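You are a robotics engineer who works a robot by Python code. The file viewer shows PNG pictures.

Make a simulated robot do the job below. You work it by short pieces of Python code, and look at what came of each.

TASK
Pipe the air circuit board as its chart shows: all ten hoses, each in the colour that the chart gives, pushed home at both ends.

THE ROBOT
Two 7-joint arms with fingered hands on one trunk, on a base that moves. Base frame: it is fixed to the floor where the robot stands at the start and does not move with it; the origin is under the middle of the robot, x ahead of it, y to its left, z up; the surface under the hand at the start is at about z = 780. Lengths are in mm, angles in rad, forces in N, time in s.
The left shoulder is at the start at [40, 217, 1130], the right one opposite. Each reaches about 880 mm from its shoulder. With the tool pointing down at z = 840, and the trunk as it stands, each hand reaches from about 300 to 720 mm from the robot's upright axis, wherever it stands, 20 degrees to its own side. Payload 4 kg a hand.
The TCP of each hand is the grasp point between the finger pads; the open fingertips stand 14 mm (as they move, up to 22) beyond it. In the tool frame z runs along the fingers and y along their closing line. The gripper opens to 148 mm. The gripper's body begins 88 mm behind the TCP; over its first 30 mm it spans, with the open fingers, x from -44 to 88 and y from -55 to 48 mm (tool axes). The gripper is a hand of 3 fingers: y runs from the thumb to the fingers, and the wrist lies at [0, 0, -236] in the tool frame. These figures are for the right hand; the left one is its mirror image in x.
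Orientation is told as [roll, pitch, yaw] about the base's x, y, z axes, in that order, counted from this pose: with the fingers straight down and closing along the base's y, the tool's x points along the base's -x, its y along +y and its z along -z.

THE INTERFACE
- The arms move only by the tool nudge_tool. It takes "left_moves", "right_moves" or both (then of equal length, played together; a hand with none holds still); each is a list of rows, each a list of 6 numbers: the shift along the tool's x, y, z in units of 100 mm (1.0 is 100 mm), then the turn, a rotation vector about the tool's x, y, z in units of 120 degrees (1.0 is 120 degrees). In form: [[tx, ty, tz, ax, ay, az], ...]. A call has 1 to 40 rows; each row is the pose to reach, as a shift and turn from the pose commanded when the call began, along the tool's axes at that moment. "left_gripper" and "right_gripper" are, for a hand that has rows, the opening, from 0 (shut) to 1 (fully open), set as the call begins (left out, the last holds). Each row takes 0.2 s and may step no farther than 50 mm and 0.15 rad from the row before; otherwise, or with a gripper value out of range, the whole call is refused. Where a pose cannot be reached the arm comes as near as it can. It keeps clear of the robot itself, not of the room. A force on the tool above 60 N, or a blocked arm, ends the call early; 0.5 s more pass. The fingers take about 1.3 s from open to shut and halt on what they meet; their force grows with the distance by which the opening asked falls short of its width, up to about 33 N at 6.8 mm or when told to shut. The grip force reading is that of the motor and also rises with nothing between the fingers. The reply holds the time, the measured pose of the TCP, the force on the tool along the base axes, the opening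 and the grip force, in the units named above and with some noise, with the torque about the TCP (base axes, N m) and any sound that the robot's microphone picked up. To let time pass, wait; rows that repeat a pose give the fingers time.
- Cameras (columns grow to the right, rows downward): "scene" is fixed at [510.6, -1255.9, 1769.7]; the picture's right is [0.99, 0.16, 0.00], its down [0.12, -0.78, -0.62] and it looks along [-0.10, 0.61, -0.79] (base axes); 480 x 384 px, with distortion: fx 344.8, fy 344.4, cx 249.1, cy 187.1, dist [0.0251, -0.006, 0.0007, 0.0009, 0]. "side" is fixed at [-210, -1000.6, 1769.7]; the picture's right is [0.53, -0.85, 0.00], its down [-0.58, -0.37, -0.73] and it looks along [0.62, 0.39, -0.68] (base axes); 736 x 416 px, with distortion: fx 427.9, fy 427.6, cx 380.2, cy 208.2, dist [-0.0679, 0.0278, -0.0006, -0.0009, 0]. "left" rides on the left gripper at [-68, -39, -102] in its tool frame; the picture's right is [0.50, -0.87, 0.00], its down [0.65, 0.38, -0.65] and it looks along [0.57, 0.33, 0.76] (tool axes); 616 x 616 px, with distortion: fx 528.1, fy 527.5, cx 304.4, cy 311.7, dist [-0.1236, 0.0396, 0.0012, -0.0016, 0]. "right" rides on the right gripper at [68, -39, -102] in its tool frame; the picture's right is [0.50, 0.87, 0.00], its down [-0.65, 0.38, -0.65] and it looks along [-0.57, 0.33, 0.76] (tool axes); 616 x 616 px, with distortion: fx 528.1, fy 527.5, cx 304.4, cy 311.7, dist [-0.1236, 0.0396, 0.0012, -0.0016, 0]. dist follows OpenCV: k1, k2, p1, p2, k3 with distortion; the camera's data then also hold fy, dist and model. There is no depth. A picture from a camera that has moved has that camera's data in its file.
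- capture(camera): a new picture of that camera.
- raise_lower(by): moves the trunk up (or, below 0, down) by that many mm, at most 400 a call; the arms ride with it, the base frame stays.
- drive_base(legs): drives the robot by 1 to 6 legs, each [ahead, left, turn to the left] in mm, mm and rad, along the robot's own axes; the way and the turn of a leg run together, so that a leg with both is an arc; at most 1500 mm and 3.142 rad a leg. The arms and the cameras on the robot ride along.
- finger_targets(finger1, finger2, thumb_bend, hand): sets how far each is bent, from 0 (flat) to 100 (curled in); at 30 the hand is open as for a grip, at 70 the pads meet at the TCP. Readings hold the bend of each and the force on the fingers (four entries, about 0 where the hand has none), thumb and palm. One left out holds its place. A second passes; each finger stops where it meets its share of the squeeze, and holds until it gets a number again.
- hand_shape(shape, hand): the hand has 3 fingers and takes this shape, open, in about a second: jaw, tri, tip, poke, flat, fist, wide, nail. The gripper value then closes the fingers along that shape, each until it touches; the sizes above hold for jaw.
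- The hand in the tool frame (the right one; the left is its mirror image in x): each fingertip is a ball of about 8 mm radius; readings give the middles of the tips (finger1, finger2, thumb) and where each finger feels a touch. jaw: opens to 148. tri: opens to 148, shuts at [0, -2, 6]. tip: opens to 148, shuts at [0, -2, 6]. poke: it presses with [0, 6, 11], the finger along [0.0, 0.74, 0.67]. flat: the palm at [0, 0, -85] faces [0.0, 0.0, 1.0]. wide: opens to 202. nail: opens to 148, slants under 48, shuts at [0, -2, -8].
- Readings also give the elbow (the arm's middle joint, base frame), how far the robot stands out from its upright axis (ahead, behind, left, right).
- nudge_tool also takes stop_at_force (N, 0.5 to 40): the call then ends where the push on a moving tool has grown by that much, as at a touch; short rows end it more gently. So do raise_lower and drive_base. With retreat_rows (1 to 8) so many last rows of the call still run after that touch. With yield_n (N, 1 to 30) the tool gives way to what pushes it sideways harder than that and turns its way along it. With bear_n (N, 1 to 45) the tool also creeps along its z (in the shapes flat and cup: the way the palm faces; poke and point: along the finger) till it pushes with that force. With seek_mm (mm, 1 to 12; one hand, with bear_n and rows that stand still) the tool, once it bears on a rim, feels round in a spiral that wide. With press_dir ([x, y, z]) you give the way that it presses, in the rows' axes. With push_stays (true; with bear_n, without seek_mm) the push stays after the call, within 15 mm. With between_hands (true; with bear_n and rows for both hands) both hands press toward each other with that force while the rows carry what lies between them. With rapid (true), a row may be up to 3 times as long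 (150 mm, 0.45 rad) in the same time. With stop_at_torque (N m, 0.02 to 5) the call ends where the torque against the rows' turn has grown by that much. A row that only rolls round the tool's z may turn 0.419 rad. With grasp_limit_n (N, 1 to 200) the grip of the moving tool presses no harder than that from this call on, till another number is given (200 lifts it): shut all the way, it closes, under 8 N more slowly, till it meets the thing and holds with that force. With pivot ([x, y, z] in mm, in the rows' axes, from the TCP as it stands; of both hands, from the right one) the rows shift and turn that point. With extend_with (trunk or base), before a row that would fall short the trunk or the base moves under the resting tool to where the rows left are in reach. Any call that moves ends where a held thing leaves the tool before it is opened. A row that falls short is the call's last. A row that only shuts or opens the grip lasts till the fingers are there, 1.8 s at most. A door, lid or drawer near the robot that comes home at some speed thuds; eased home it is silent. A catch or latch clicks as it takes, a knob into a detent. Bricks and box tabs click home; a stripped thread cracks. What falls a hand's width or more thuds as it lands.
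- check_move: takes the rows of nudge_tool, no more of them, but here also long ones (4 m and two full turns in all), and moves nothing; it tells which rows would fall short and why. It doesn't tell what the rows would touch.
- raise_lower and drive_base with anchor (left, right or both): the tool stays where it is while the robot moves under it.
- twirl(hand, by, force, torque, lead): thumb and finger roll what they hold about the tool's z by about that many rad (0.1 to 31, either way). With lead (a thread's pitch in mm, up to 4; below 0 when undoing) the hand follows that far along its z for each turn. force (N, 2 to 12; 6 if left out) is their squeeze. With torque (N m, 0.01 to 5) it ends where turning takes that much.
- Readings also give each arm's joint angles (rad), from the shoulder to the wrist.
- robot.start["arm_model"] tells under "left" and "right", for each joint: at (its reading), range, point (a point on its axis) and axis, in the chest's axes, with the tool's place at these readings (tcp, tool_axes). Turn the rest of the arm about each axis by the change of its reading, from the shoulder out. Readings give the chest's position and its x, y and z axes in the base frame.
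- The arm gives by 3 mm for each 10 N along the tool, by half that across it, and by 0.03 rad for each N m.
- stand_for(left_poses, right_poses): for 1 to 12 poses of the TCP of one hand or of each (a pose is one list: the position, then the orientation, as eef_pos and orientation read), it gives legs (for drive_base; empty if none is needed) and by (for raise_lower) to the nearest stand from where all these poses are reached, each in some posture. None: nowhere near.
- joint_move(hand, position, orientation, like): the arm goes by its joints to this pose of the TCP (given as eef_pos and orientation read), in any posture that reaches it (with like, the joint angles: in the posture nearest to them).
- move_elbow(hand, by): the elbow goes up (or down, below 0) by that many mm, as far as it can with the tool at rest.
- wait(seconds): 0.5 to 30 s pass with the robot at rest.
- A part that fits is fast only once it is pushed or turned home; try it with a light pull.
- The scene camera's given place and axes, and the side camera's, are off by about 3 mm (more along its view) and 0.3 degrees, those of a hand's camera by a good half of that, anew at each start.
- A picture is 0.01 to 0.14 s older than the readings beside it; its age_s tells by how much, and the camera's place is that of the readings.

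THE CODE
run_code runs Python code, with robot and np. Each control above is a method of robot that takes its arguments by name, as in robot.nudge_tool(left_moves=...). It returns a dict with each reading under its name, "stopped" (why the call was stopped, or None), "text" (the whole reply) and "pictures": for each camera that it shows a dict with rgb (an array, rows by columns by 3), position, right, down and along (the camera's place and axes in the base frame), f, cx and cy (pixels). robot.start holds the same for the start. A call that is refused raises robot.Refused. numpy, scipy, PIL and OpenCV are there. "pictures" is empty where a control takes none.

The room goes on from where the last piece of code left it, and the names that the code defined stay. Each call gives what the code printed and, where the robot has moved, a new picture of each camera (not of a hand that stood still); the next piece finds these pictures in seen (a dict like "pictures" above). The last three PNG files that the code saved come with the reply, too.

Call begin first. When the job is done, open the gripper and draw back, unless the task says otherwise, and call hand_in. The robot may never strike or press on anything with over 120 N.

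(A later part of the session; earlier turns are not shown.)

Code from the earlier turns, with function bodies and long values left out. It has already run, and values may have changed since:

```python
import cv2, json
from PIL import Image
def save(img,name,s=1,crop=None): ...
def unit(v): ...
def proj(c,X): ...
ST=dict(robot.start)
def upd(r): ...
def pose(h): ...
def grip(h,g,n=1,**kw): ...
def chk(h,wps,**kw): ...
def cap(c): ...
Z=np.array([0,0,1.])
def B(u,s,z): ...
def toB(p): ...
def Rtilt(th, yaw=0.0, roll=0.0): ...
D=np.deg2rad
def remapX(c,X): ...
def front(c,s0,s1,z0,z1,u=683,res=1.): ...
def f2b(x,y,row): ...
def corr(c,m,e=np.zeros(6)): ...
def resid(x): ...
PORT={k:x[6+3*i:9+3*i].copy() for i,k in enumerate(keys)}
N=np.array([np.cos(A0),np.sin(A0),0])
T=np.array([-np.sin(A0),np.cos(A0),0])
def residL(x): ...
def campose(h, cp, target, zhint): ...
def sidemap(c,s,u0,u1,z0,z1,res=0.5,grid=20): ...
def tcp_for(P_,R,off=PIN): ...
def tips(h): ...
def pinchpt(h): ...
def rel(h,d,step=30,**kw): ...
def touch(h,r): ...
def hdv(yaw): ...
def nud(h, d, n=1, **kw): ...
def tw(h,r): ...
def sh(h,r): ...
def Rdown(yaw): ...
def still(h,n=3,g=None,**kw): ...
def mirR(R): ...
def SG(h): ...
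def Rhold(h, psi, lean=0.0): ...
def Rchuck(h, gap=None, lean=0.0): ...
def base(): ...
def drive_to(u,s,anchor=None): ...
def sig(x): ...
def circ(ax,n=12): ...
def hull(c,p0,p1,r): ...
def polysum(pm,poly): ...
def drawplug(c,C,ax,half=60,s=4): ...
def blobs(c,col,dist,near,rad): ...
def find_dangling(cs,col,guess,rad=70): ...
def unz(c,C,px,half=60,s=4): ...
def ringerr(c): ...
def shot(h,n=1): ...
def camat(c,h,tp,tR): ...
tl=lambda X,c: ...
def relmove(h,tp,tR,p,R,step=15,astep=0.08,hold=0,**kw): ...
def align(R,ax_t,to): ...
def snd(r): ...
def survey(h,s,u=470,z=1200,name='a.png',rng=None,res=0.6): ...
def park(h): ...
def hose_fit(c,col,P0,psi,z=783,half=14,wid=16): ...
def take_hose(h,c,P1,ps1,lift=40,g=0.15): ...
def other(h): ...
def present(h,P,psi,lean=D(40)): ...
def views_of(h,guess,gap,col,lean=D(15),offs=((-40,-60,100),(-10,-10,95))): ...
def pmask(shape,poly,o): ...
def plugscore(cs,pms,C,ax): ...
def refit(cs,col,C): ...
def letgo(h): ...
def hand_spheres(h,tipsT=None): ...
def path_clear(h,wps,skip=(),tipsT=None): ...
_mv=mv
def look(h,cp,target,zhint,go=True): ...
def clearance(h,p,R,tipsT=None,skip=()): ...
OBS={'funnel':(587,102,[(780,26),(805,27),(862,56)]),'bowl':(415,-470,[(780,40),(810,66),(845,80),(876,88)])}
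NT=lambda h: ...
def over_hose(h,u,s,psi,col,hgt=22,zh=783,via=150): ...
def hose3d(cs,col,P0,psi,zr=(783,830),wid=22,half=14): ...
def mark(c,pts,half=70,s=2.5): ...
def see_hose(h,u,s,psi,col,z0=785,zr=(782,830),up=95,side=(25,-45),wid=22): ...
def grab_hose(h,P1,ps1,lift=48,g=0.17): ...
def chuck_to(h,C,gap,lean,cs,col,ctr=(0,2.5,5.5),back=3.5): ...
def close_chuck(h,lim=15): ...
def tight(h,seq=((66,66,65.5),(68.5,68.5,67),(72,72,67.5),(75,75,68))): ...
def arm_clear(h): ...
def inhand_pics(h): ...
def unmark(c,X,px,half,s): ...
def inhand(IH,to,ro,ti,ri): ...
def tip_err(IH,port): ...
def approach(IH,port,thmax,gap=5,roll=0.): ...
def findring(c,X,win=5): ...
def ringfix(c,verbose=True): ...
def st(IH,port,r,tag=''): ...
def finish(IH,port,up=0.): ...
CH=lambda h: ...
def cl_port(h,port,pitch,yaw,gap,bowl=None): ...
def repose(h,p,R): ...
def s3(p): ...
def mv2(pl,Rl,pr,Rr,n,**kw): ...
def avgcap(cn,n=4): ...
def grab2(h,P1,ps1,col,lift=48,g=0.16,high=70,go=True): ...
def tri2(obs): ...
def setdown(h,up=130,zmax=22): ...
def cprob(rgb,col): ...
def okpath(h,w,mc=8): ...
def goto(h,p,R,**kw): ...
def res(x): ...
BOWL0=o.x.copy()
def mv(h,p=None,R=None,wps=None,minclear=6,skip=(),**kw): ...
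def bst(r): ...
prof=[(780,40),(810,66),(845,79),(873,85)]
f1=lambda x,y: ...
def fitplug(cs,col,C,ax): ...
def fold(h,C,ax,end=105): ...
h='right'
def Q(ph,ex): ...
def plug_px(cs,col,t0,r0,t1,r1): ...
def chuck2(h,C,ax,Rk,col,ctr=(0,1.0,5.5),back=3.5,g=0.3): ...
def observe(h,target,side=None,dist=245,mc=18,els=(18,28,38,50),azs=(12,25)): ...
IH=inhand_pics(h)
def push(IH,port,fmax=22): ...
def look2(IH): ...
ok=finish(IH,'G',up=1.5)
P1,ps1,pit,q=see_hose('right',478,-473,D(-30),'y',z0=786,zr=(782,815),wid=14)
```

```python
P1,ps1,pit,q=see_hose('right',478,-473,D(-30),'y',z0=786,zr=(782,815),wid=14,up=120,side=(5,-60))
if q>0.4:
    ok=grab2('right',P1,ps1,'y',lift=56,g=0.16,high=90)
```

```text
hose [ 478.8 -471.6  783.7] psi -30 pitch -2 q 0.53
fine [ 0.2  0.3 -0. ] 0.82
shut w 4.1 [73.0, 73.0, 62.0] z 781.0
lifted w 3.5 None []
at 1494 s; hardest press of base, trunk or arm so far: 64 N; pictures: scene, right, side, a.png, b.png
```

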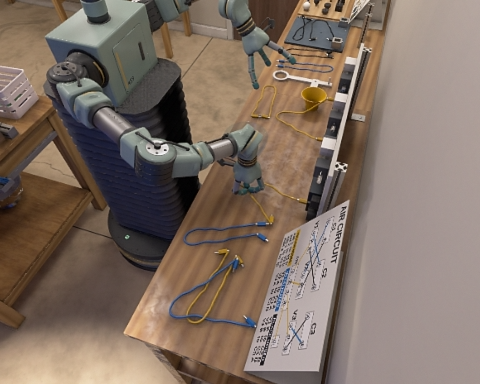

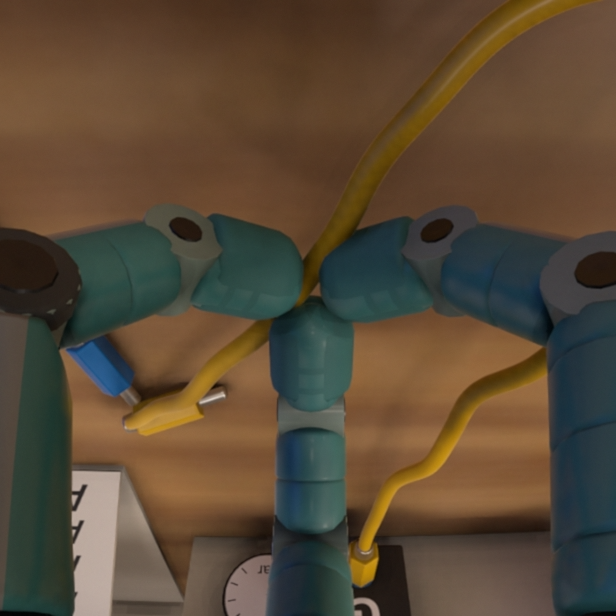

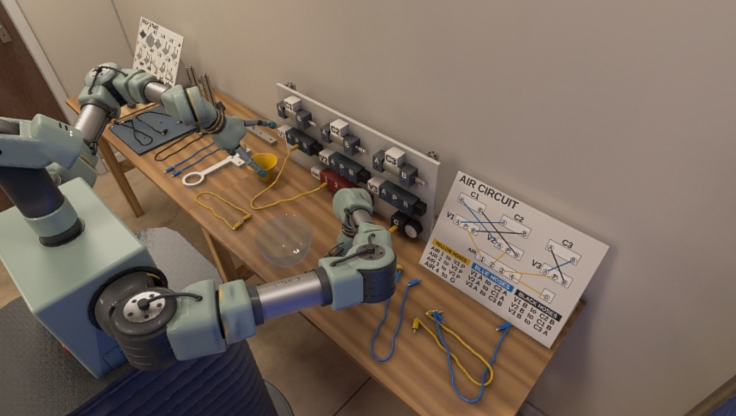

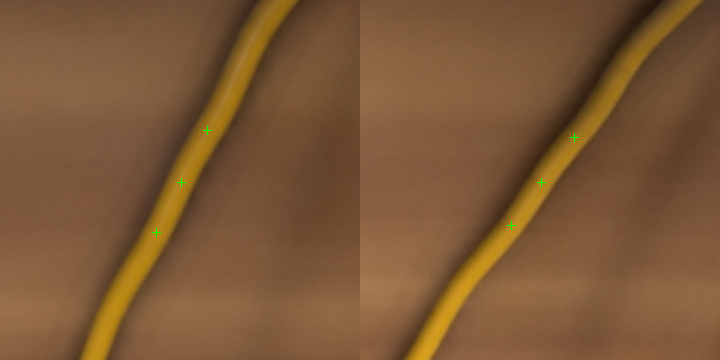

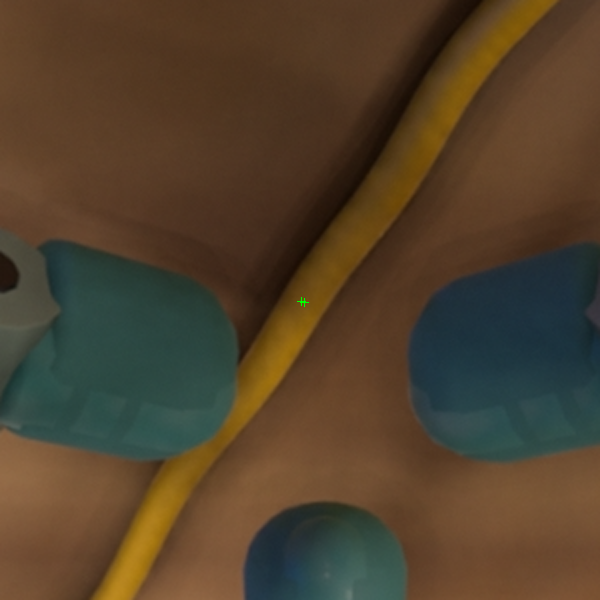

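```python
mv('right',wps=[(B(490,-490,930),Rhold('right',D(-20))),(B(530,-640,990),Rhold('right',D(30),D(20)))],step=12,astep=0.06)
h='left'
Rb=mirR(Rdown(0))
goto(h,B(404,-258,1000),Rb)
r=upd(robot.hand_shape(shape='wide',hand=h));print(tips(h).round(),ST['left_joint angles'])
print(chk(h,[(B(404,-258,848),Rb),(B(415,-471,848),Rb)]).split('\n')[0])
upd(robot.wait(seconds=0.5));c=shot(h)
def circ(c,ctr,r,z):
    im=c['rgb'].copy()
    for a in np.linspace(0,2*np.pi,36,endpoint=False):
        uv=proj(c,B(ctr[0]+r*np.cos(a),ctr[1]+r*np.sin(a),z))
        if np.all(np.abs(uv)<2000): cv2.circle(im,(int(round(uv[0])),int(round(uv[1]))),1,(0,255,0),-1)
    return im
save(circ(c,(404,-258),84.4,872),'a.png',1.5)
```

```text
[[ 310. -313. 1009.]
 [ 497. -315. 1011.]
 [ 404. -151. 1013.]] [1.944, 0.337, -1.927, 1.798, 2.314, -1.529, 0.22]
every row is in reach
at 1506 s; hardest press of base, trunk or arm so far: 64 N; pictures: scene, right, left, side, a.png
```

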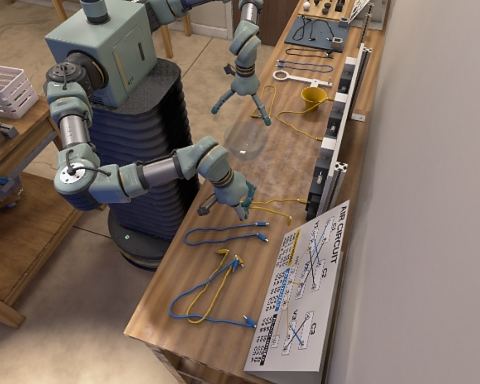

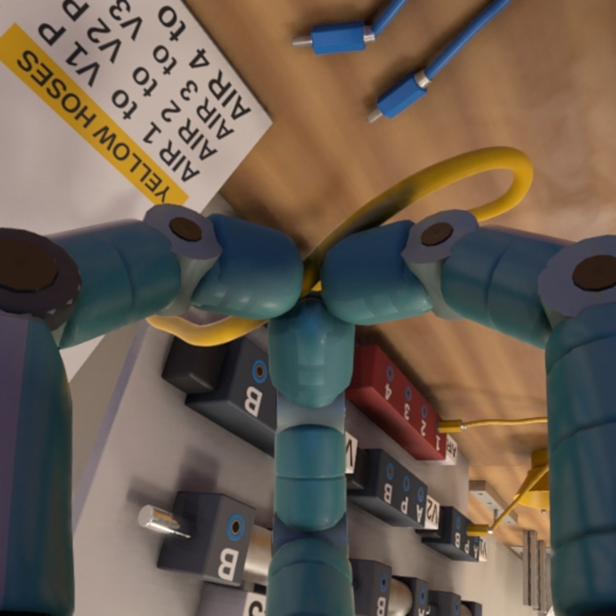

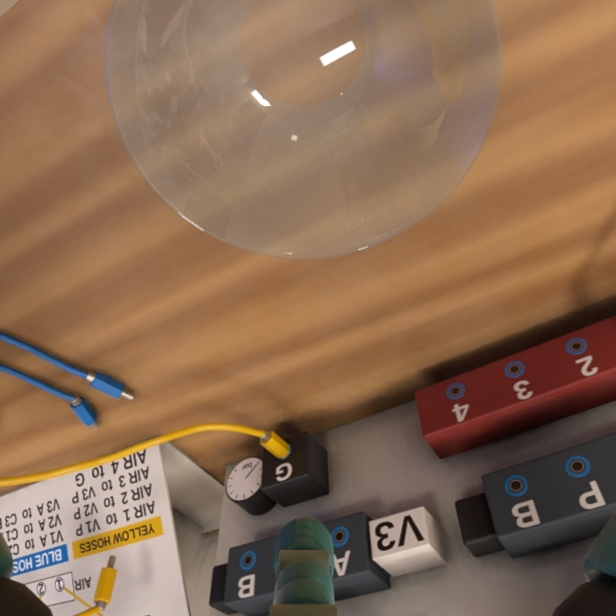

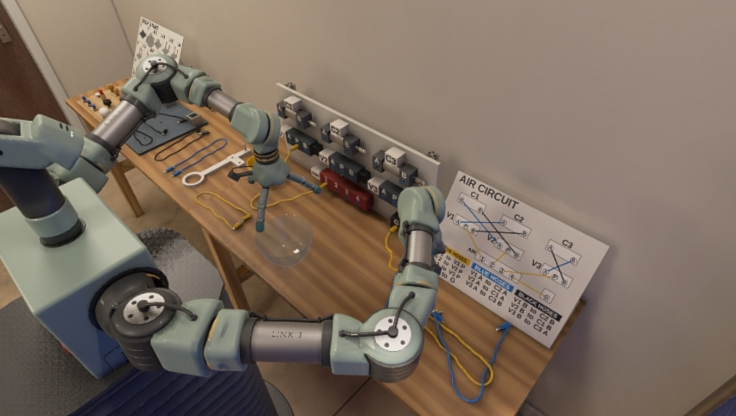

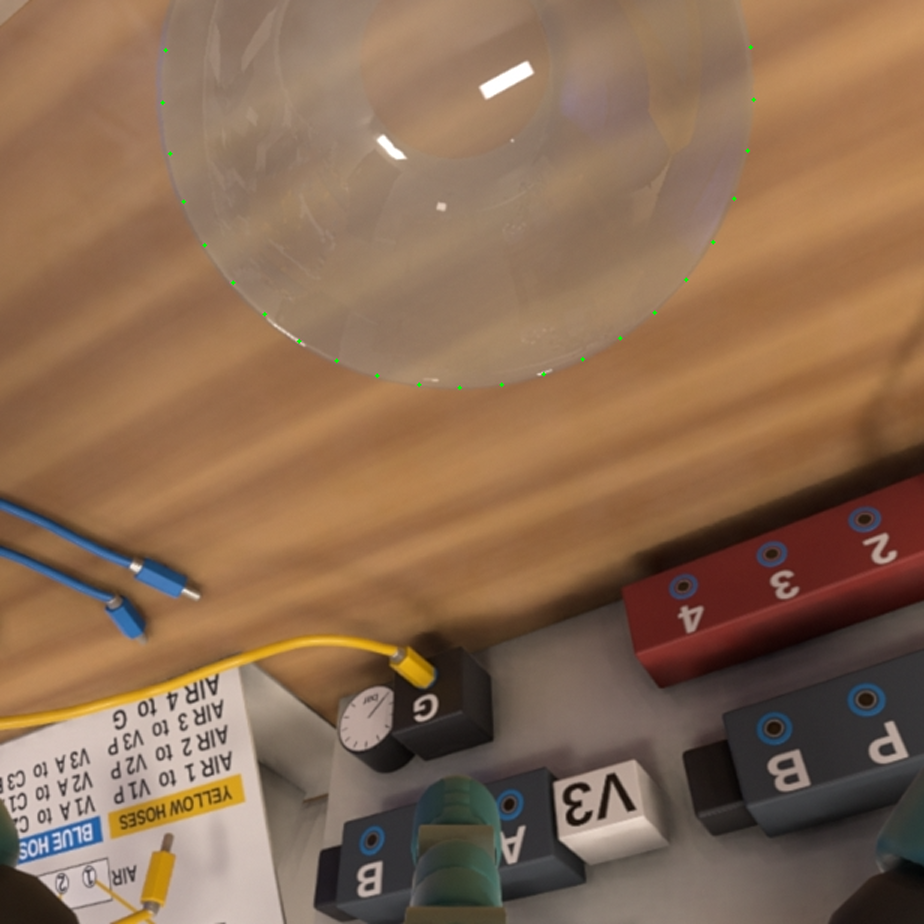

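```python
def bst(r,h='left'): print(r['stopped'],toB(pose(h)[0]).round(1),r[h+'_ft_force'],ST[h+'_finger forces'],r.get(h+'_touch'),snd(r))
print(clearance(h,B(415,-471,850),Rb,skip=('bowl',)))
_mv(h,B(404,-258,885),Rb,step=20,hold=1)
r=nud(h,-37*Z,13,stop_at_force=2);print(pose(h)[0][2],r['stopped'])
assert not r['stopped']
r=still(h,10,g=0,grasp_limit_n=10);bst(r)
r=nud(h,2*Z,1)
for k in range(3):
    r=nud(h,-71.5*T+3.8*N,18,stop_at_force=8);bst(r)
    tz=np.array(r.get('left_touch'),float)[:,2]
    if r['stopped'] or np.ptp(tz)>5: break
save(circ(shot(h),BOWL0[:2],84.4,872),'a.png',1.5)
```

```text
('table', 70.9)
849.0 None
None [ 404.6 -257.3  849.4] [-0.5, 0.3, 2.7] [3.7, 3.8, 0.0, 0.0, 3.8, 0.1] [[-72.6, 42.0, -25.5], [70.2, 40.6, -24.5], [0.6, -84.7, -24.8]] []
None [ 408.4 -329.   851.3] [0.3, 2.9, 3.4] [1.9, 2.5, 0.0, 0.0, 4.3, 0.1] [[-72.4, 42.8, -22.8], [68.8, 40.1, -22.8], [1.3, -84.7, -22.8]] []
None [ 412.2 -399.2  853. ] [0.2, 3.2, 2.9] [1.6, 2.3, 0.0, 0.0, 5.6, 0.1] [[-72.3, 42.5, -22.6], [68.1, 39.7, -22.4], [1.4, -85.5, -22.0]] []
None [ 416.1 -470.7  852.7] [0.2, 1.9, 2.7] [1.7, 1.6, 0.0, 0.1, 4.7, 0.0] [[-72.8, 42.2, -21.9], [70.1, 40.3, -22.2], [1.1, -85.4, -21.6]] []
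at 1527 s; hardest press of base, trunk or arm so far: 64 N; pictures: scene, left, side, a.png
```

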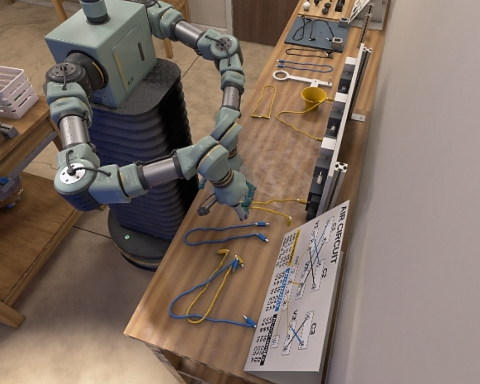

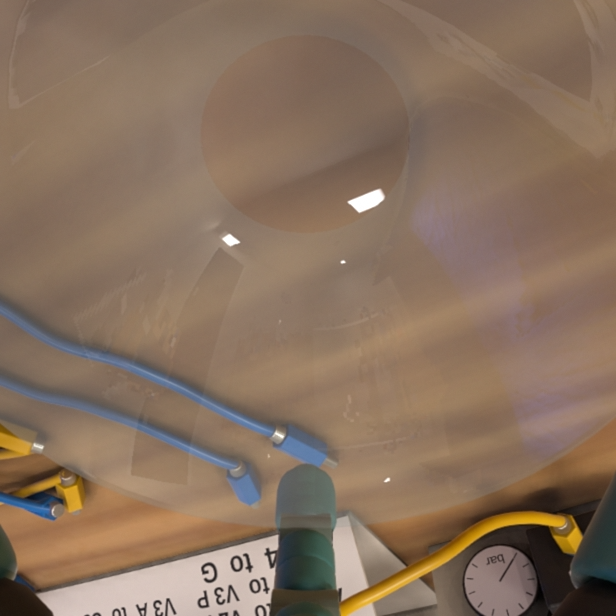

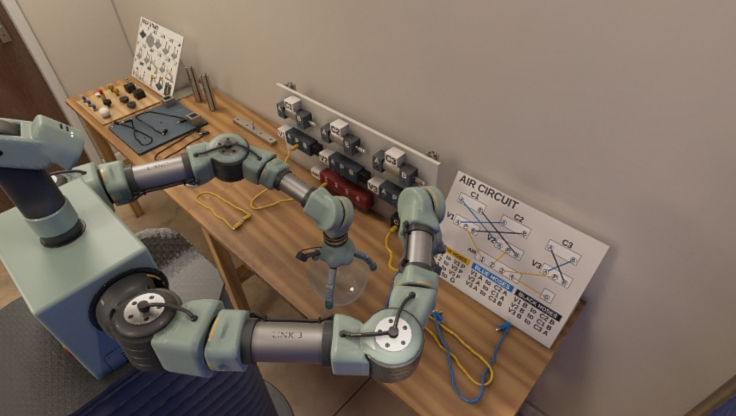

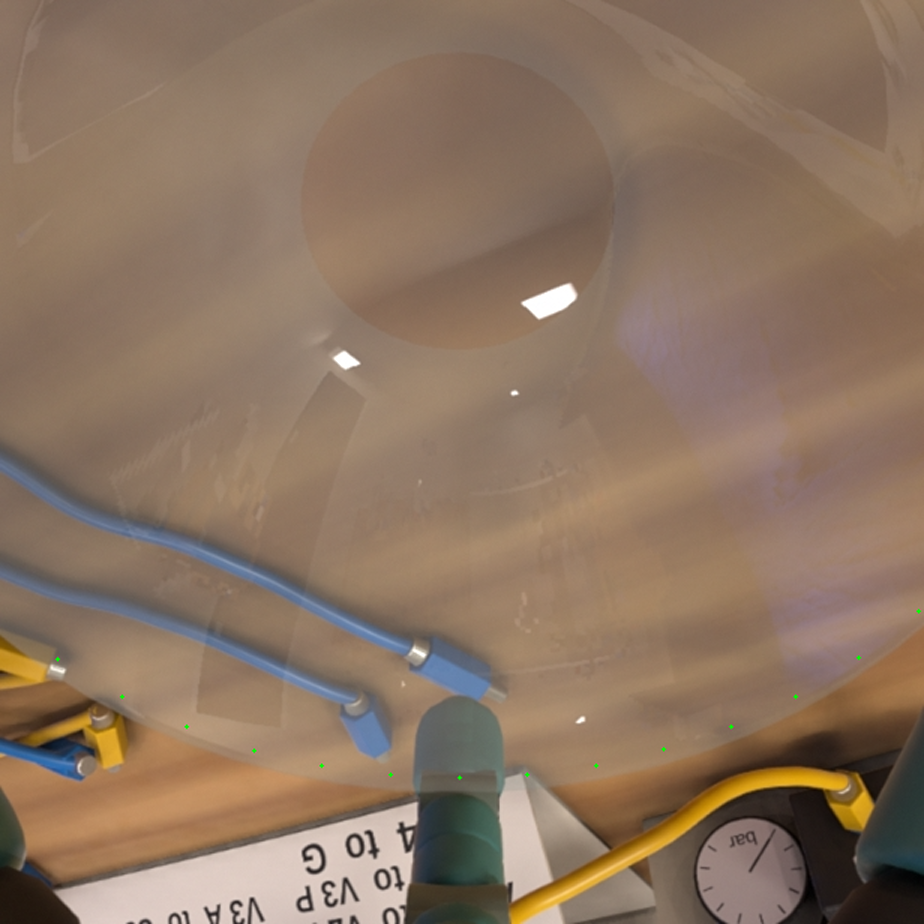

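```python
r=nud(h,2*T,1);grip(h,1.0,6)
r=nud(h,45*Z,6,stop_at_force=4);r=nud(h,110*Z,5);print(r['stopped'],snd(r))
OBS['bowl']=(415.5,-470.7,prof)
upd(robot.hand_shape(shape='tri',hand=h))
mv(h,B(470,-130,1080),Rchuck('left',D(-100),D(15)))
mv('right',wps=[(B(510,-540,1010),Rhold('right',D(60),D(30))),(B(500,-420,1000),Rhold('right',D(88),D(40)))],step=12,astep=0.06)
drive_to(-62,-420,anchor='both')
upd(robot.wait(seconds=1))
```

```text
None []
base (array([ -63.398, -419.717]), np.float64(0.007545802772877197)) None
at 1546 s; hardest press of base, trunk or arm so far: 64 N; pictures: scene, right, left, side
```

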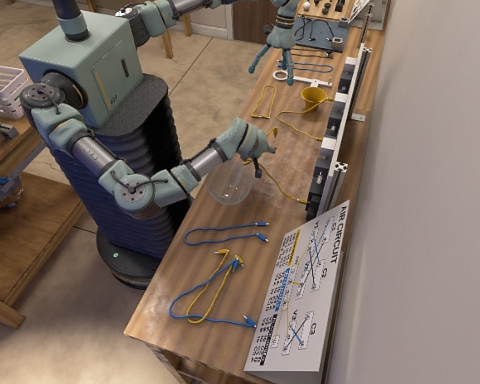

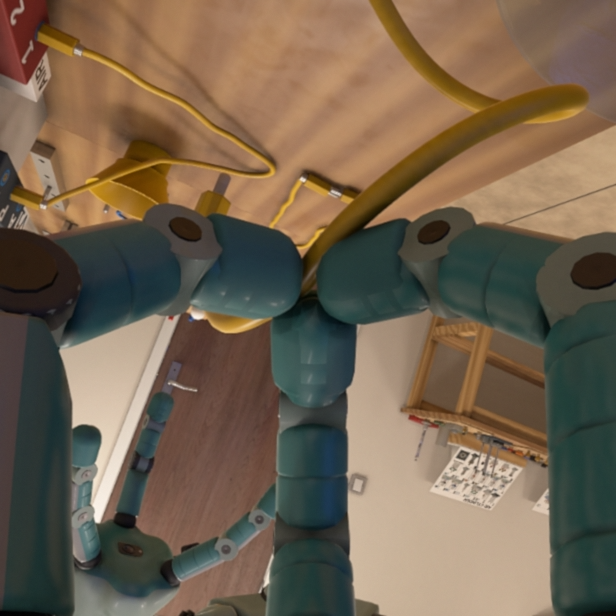

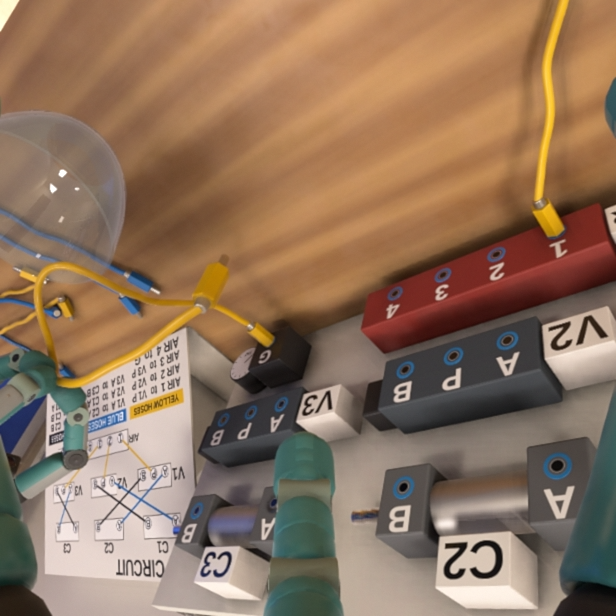

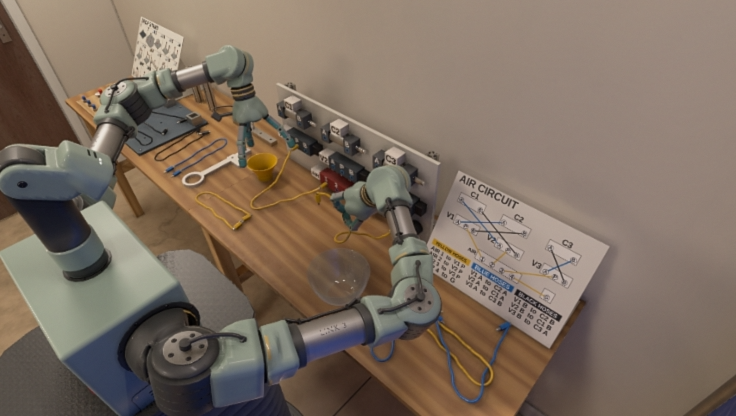

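```python
def find_plug(h,col,out=130,dz=-40,offs=((25,-80,85),(-55,-10,85))):
    o=other(h);po,Ro=pose(o);hd=unit(Ro[:,2]*[1,1,0]);guess=po+out*hd+dz*Z
    gap=np.arctan2(-hd@T,-hd@N)
    cs,C=views_of(h,guess,gap,col,offs=offs)
    C2,ax,q=fitplug(cs,col,C,-Z)
    d=(po-C2)*[1,1,0];gap=np.arctan2(d@T,d@N)
    print('free fit',toB(C2).round(1),toB(ax),round(q,2),'gap',round(np.rad2deg(gap)),'out',round(np.linalg.norm(d)))
    Image.fromarray(np.hstack([drawplug(c,C2,ax,75,3) for c in cs])).save('a.png')
    return cs,C,C2,ax,gap
h='left'
cs,C,C2,ax,gap=find_plug(h,'y')
```

```text
Traceback (most recent call last):
  File "code55", line 14, in views_of
    C,q=find_dangling(cs,col,guess)
        ~~~~~~~~~~~~~^^^^^^^^^^^^^^
  File "code37", line 49, in find_dangling
    if e[0]<5 and np.linalg.norm(X-guess)<rad*1.3: cand.append((plugscore(cs,pms,X,-Z),X))
                                                                ~~~~~~~~~^^^^^^^^^^^^^
  File "code56", line 8, in plugscore
    ho=hull(c,C-ax*(LS/2+2.5),C+ax*(LS/2+2.5),RS+2.5)
  File "code37", line 14, in hull
    ax=unit(p1-p0);C=circ(ax)*r
                     ~~~~^^^^
TypeError: circ() missing 3 required positional arguments: 'ctr', 'r', and 'z'
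at 1551 s; hardest press of base, trunk or arm so far: 64 N; pictures: scene, left, side
```

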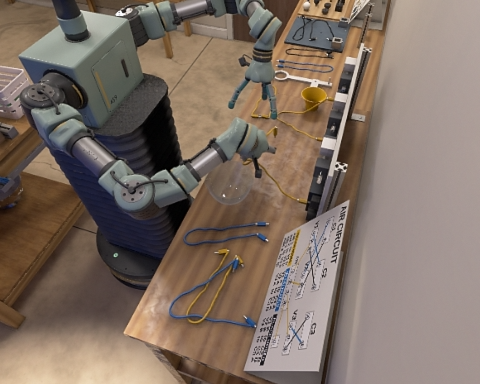

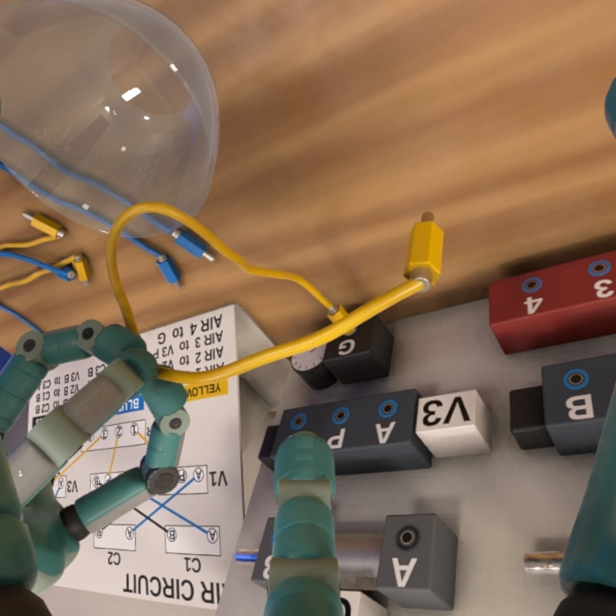

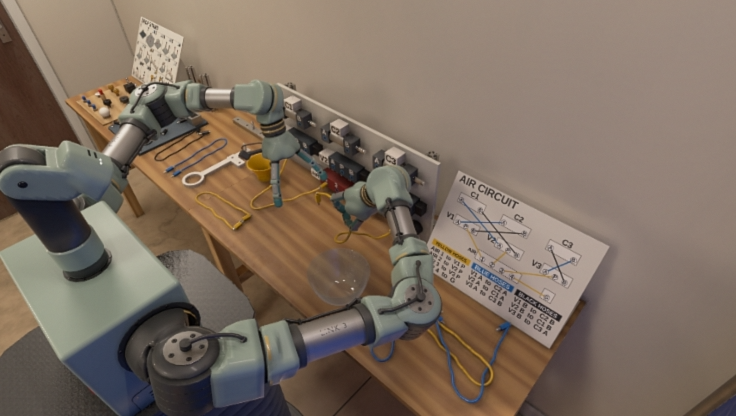

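```python
drawcirc=circ
def circ(ax,n=16):
    e1=unit(np.cross(ax,[0.31,0.53,0.79]));e2=np.cross(ax,e1);a=np.linspace(0,2*np.pi,n,endpoint=False)
    return np.cos(a)[:,None]*e1+np.sin(a)[:,None]*e2
cs,C,C2,ax,gap=find_plug(h,'y')
```

```text
plug [ 519.2 -285.7  958. ] q 0.83
free fit [ 519.4 -285.8  957.8] [ 0.032 -0.029 -0.999] 0.84 gap -98 out 133
at 1555 s; hardest press of base, trunk or arm so far: 64 N; pictures: scene, side, a.png
```

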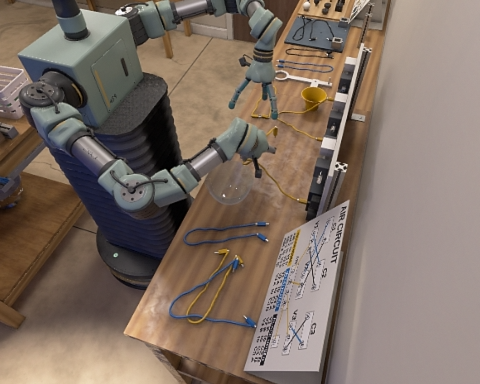

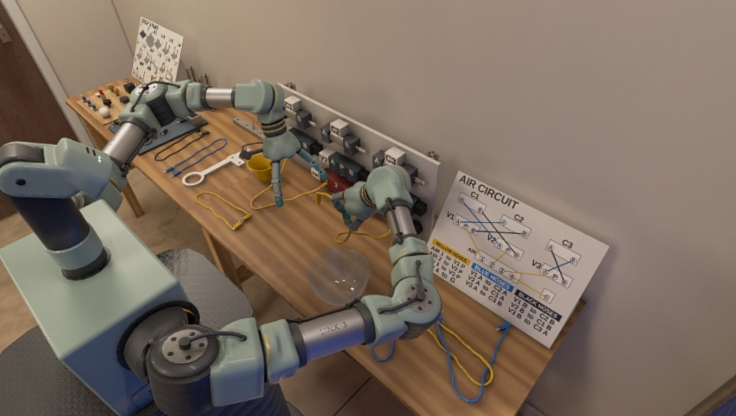

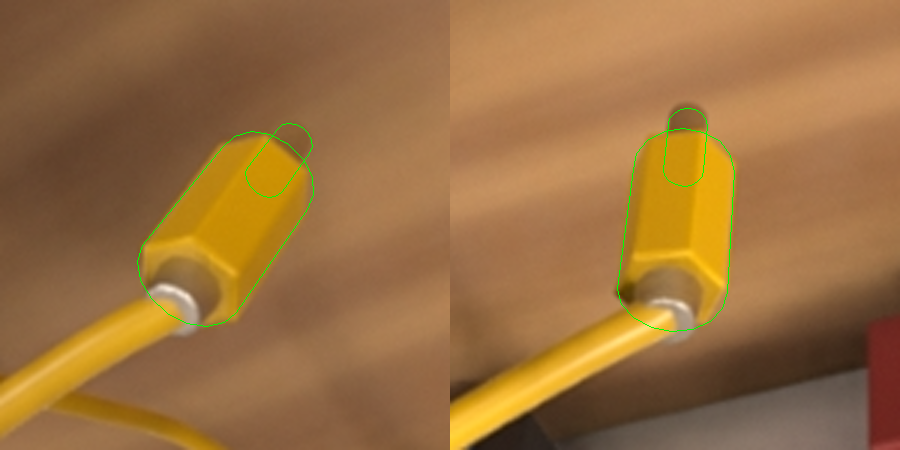

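```python
C=chuck2(h,C2,-Z,Rchuck(h,gap,D(6)),'y',back=4)
c=close_chuck(h,18)
ff=ST[h+'_finger forces']
if min(ff[0],ff[1],ff[4])>8 and ST[h+'_gripper_width']>6:
    letgo('right');print(ST[h+'_gripper_width'],ST[h+'_finger forces'])
```

```text
near shift [-0.5  0.4] 0.82
[15.5, 15.6, 0.0, 0.1, 15.2, 0.1] [[-10.3, 7.0, 4.5], [11.1, 5.4, 5.4], [-1.1, -11.4, 5.5]] ['left_touch: [[-6.2, 2.7, 5.2], [7.0, 2.9, 5.0], [0.1, -6.2, 5.0]]']
11.2 [16.3, 15.8, 0.1, 0.1, 15.2, 0.0]
at 1570 s; hardest press of base, trunk or arm so far: 64 N; pictures: scene, right, left, side, c.png, b.png
```

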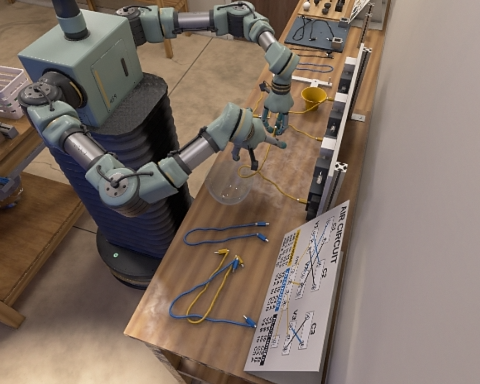

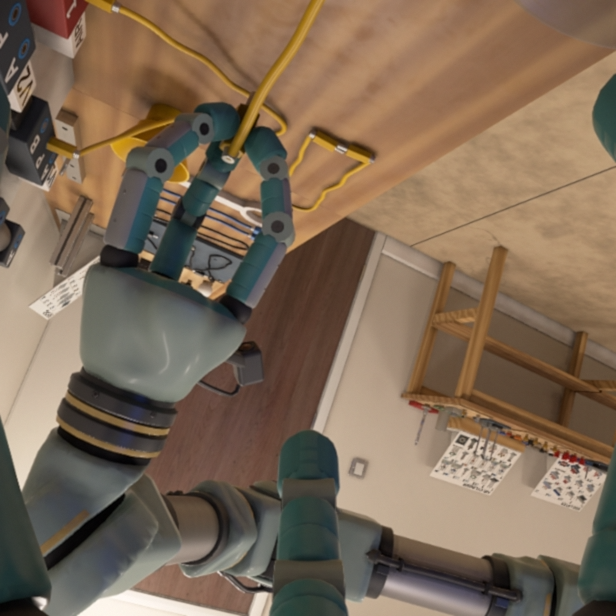

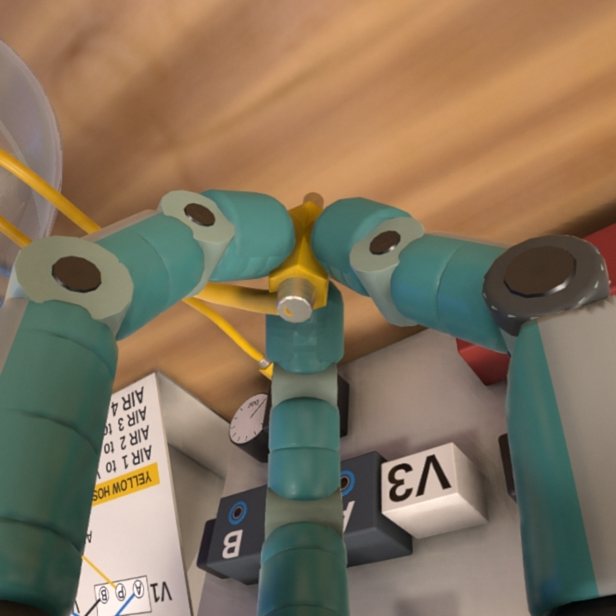

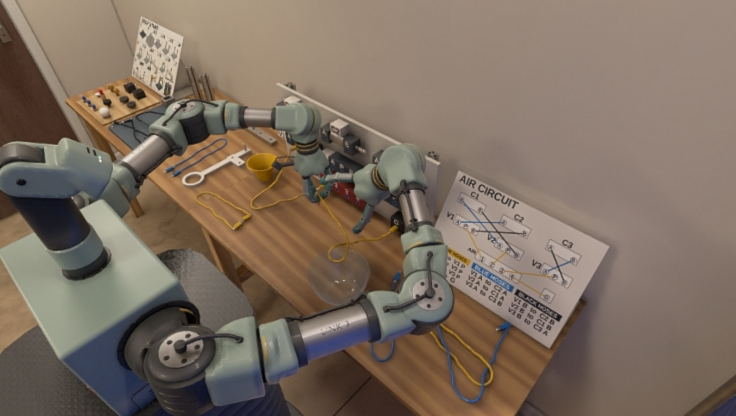

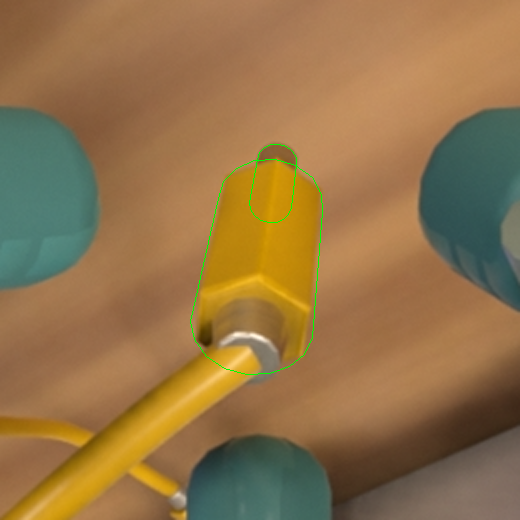

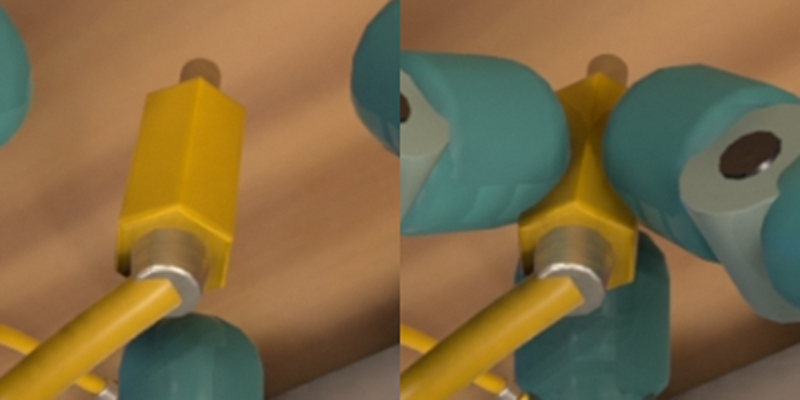

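```python
mv('right',B(450,-620,1100),Rhold('right',D(88),D(30)))
mv(h,B(500,-170,930),Rtilt(D(10)),step=15,astep=0.07)
mv(h,B(550,-200,880),Rtilt(D(45)),step=15,astep=0.07)
save(cap('scene')['rgb'],'c.png',5,crop=(200,100,350,250))
mv(h,B(600,-279,850),Rtilt(D(70)),step=15,astep=0.06)
arm_clear(h)
observe('right',pose(h)[0]+10*N)
IH=inhand_pics(h)
```

```text
wrist [ 377. -278.  929.] elbow [227. -45. 977.] {'table': 104, 'funnel': 289, 'bowl': 79, 'post1': 808, 'post2': 927, 'sock1': 688, 'sock2': 902} [0.833, 0.524, -1.337, 1.67, 0.052, -1.285, -1.278]
observer el 28 az 12 [ 587. -383.  897.]
wrist [ 569. -465. 1117.] elbow [ 342. -634. 1129.] {'table': 292, 'funnel': 527, 'bowl': 200, 'post1': 1099, 'post2': 1237, 'sock1': 1038, 'sock2': 1274} [1.384, 0.08, -1.403, 0.841, 1.977, -1.487, -1.265]
at 1586 s; hardest press of base, trunk or arm so far: 64 N; pictures: scene, right, left, side, c.png, a.png
```

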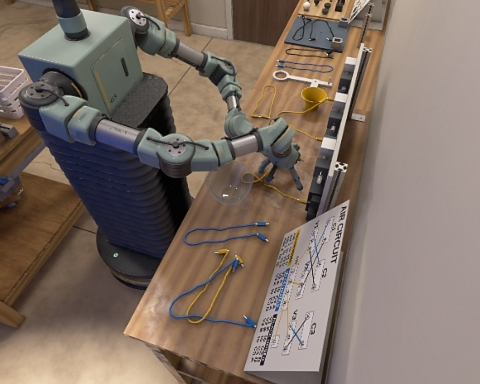

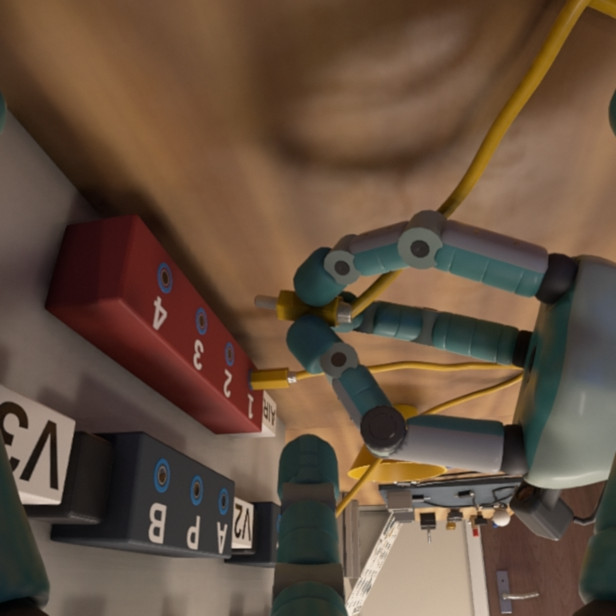

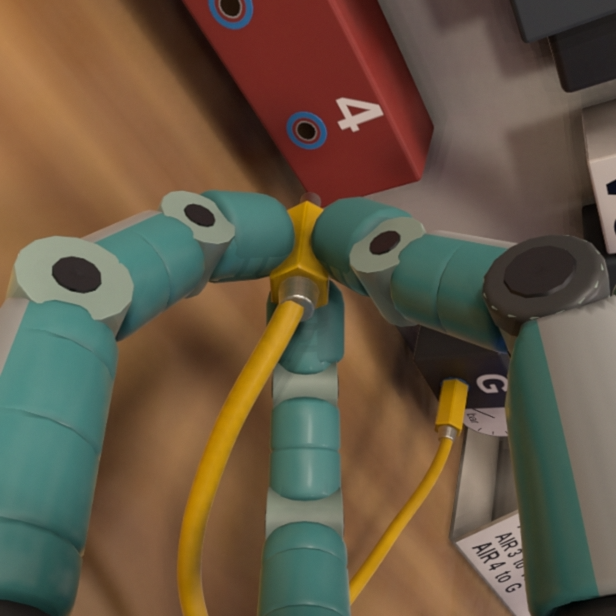

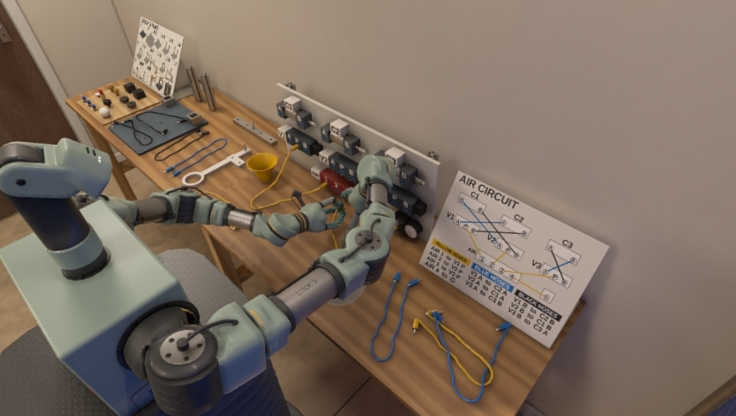

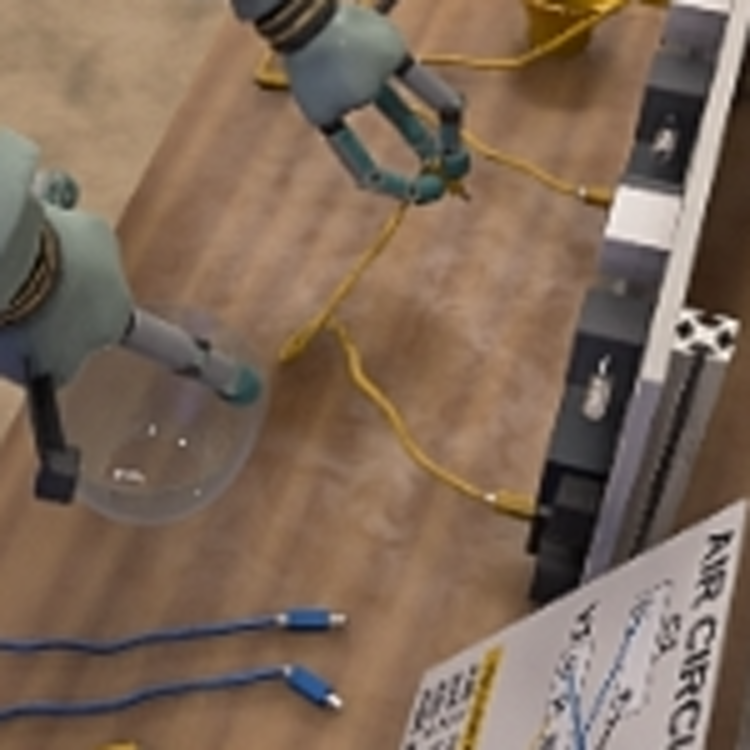

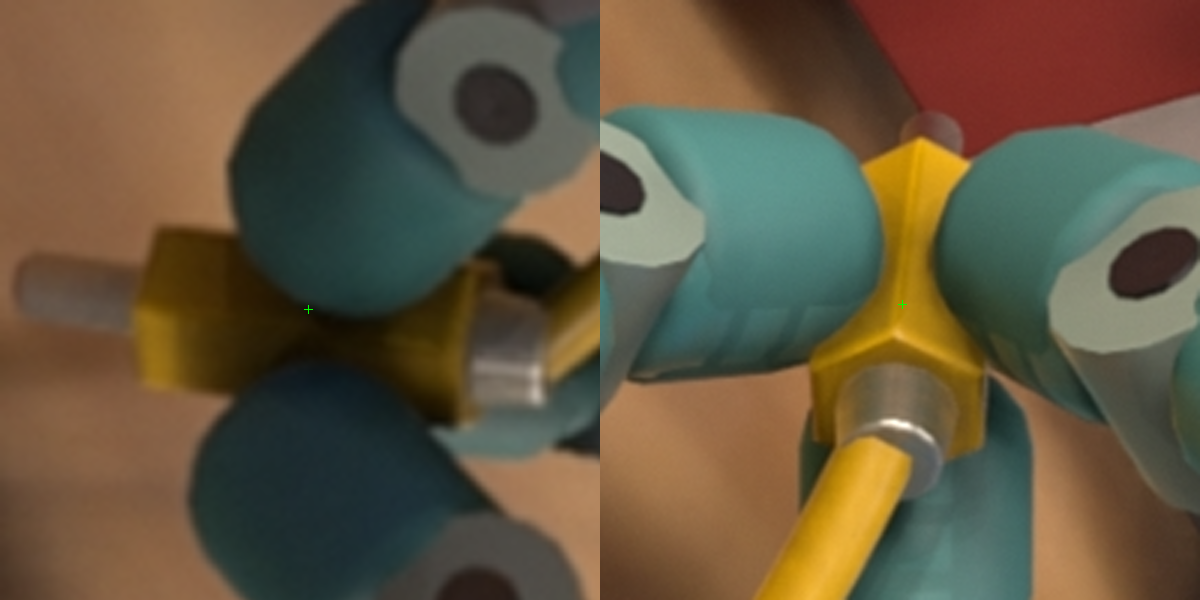

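```python
inhand(IH,(17,285),(549,358),(932,135),(897,460))
approach(IH,'A4',D(78))
if np.hypot(*IH['e'][1:])<1.3:
    ok=push(IH,'A4');print(ok);look2(IH)
```

```text
right ['V2A', 'V2P', 'V2B', 'A2', 'A3', 'A4'] shift [ 0.2 -0.3 -0.6] rms 0.09
  left ['A4'] shift [-0.4 -0.7 -0.2] rms 0.1
tip [-0.2 -2.  37. ] rear [ -0.    1.8 -10. ] len 47.2 err 0.27 0.07 ax [-0.004 -0.081  0.997]
plug pitch down 7.4 clear ('table', 18.0) ('board', 6.9)
  left ['A3', 'A4'] shift [-0.5 -1.5 -0.4] rms 0.26
tip-port [-4.7 -0.8  0.3]
  left ['A3', 'A4'] shift [-0.2 -2.1 -0.5] rms 0.33
tip-port [-4.6  0.   0.1]
wrist [ 411. -276.  876.] elbow [233. -79. 967.] {'table': 51, 'funnel': 284, 'bowl': 65, 'post1': 833, 'post2': 954, 'sock1': 713, 'sock2': 930} [0.829, 0.433, -1.37, 1.368, -0.278, -1.068, -1.121]
enter [2.9 1.8 1.4] F [-0.7 -1.5 -0.4] ff [15.8, 16.1, 15.3]  
level [ 4.1  1.  -1.3] F [-2.6 -0.8  1.6] ff [15.7, 16.1, 16.9]  
level [ 5.1  1.3 -1.6] F [-3.8 -0.   2.9] ff [16.2, 16.2, 18.7]  
push [ 6.3  1.4 -1.2] F [-3.1  0.3  3.4] ff [16.2, 16.1, 19.1]  
push [ 6.6  1.5 -0.9] F [-5.3  0.   2.7] ff [16.5, 16.5, 18.9]  
push [ 8.2  1.9 -1.6] F [-6.9  0.6  2.3] ff [17.1, 16.7, 19.2]  
push [10.4  1.3 -1.1] F [-9.   0.6  2.6] ff [17.4, 17.1, 19.6]  
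push [11.2  1.6 -2. ] F [-11.1   1.    3. ] ff [18.0, 17.5, 20.3]  
push [13.4  2.1 -2.3] F [-9.  -1.   3.3] ff [18.0, 17.7, 19.6] snap 
True
at 1597 s; hardest press of base, trunk or arm so far: 64 N; pictures: scene, left, side, a.png
```

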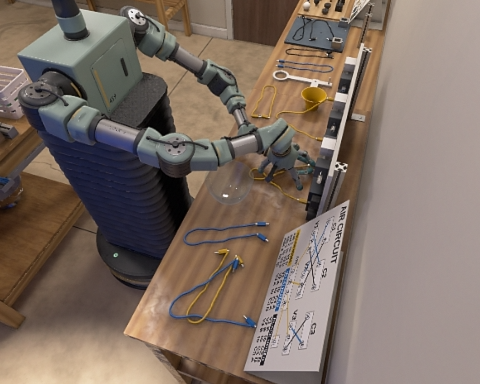

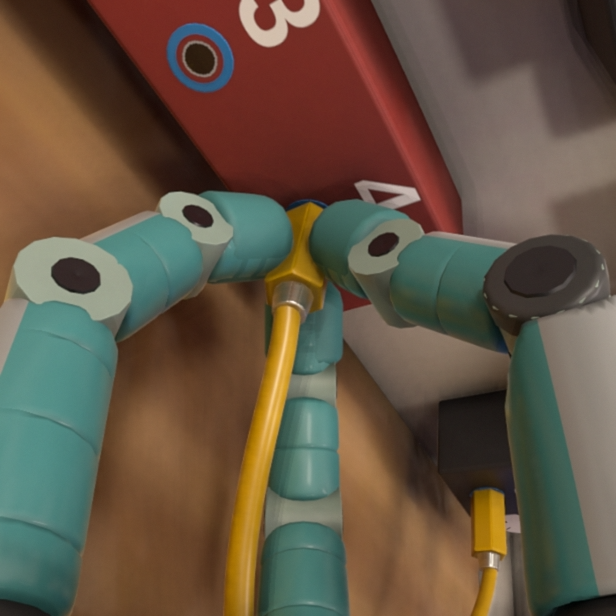

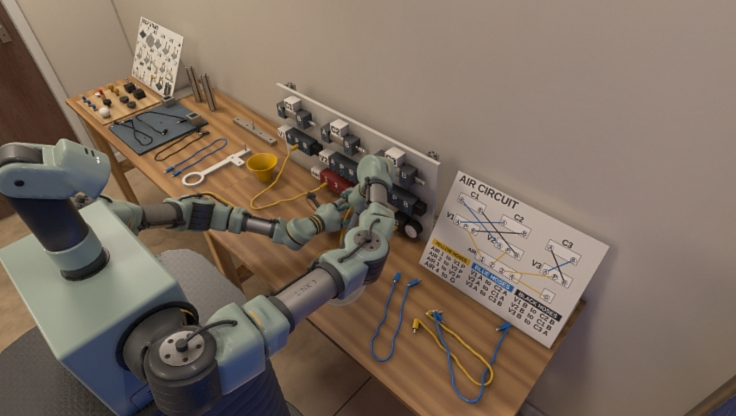

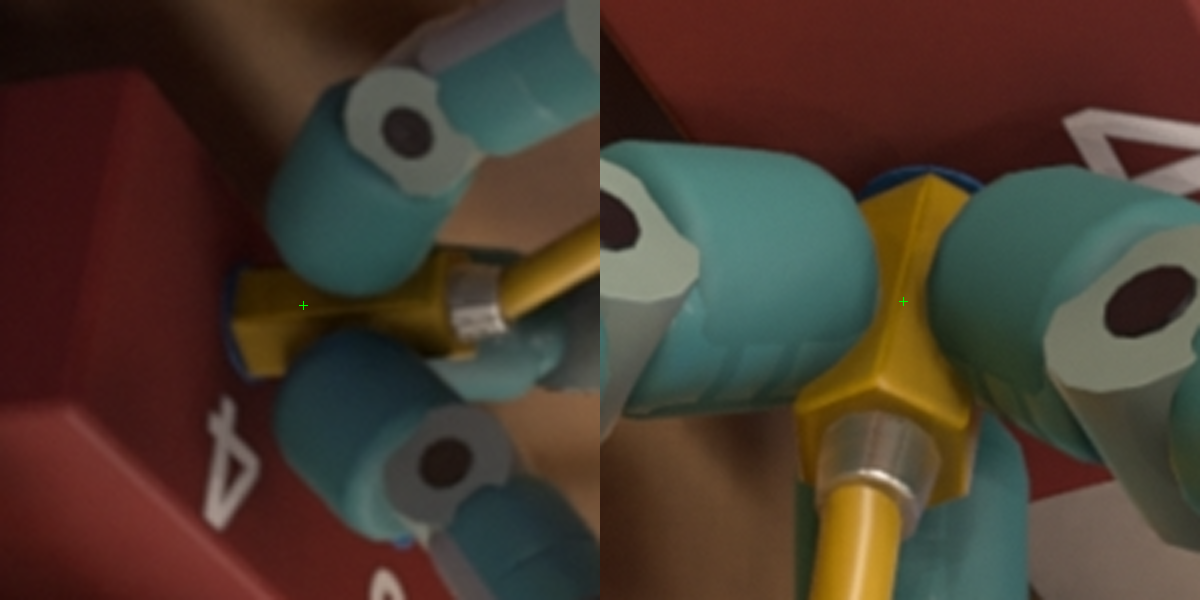

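```python
def away(h,ds=130,dz=130,du=-80):
    p,R=pose(h);return mv(h,p+du*N-SG(h)*ds*T+dz*Z,R)
away('right')
ok=finish(IH,'A4',up=1.5)
if ok:
    mv(h,B(540,-230,1010),Rtilt(D(45)),step=15,astep=0.06)
    goto('right',B(450,-650,1100),Rtilt(D(35)))
    drive_to(-62,-180)
    c=survey('left',-80,u=470,z=1230,rng=(-480,280),res=0.65)
```

```text
unload [13.4  2.  -2. ] F [-1.9 -0.  -0.4] ff [17.6, 17.1, 17.8]  
pull [13.3  1.9 -1.8] F [ 4.5 -0.1 -0.1] ff [16.6, 16.3, 15.6]  
HELD

base (array([ -61.218, -179.33 ]), np.float64(0.004545802772877194)) None
at 1621 s; hardest press of base, trunk or arm so far: 64 N; pictures: scene, right, left, side, a.png
```

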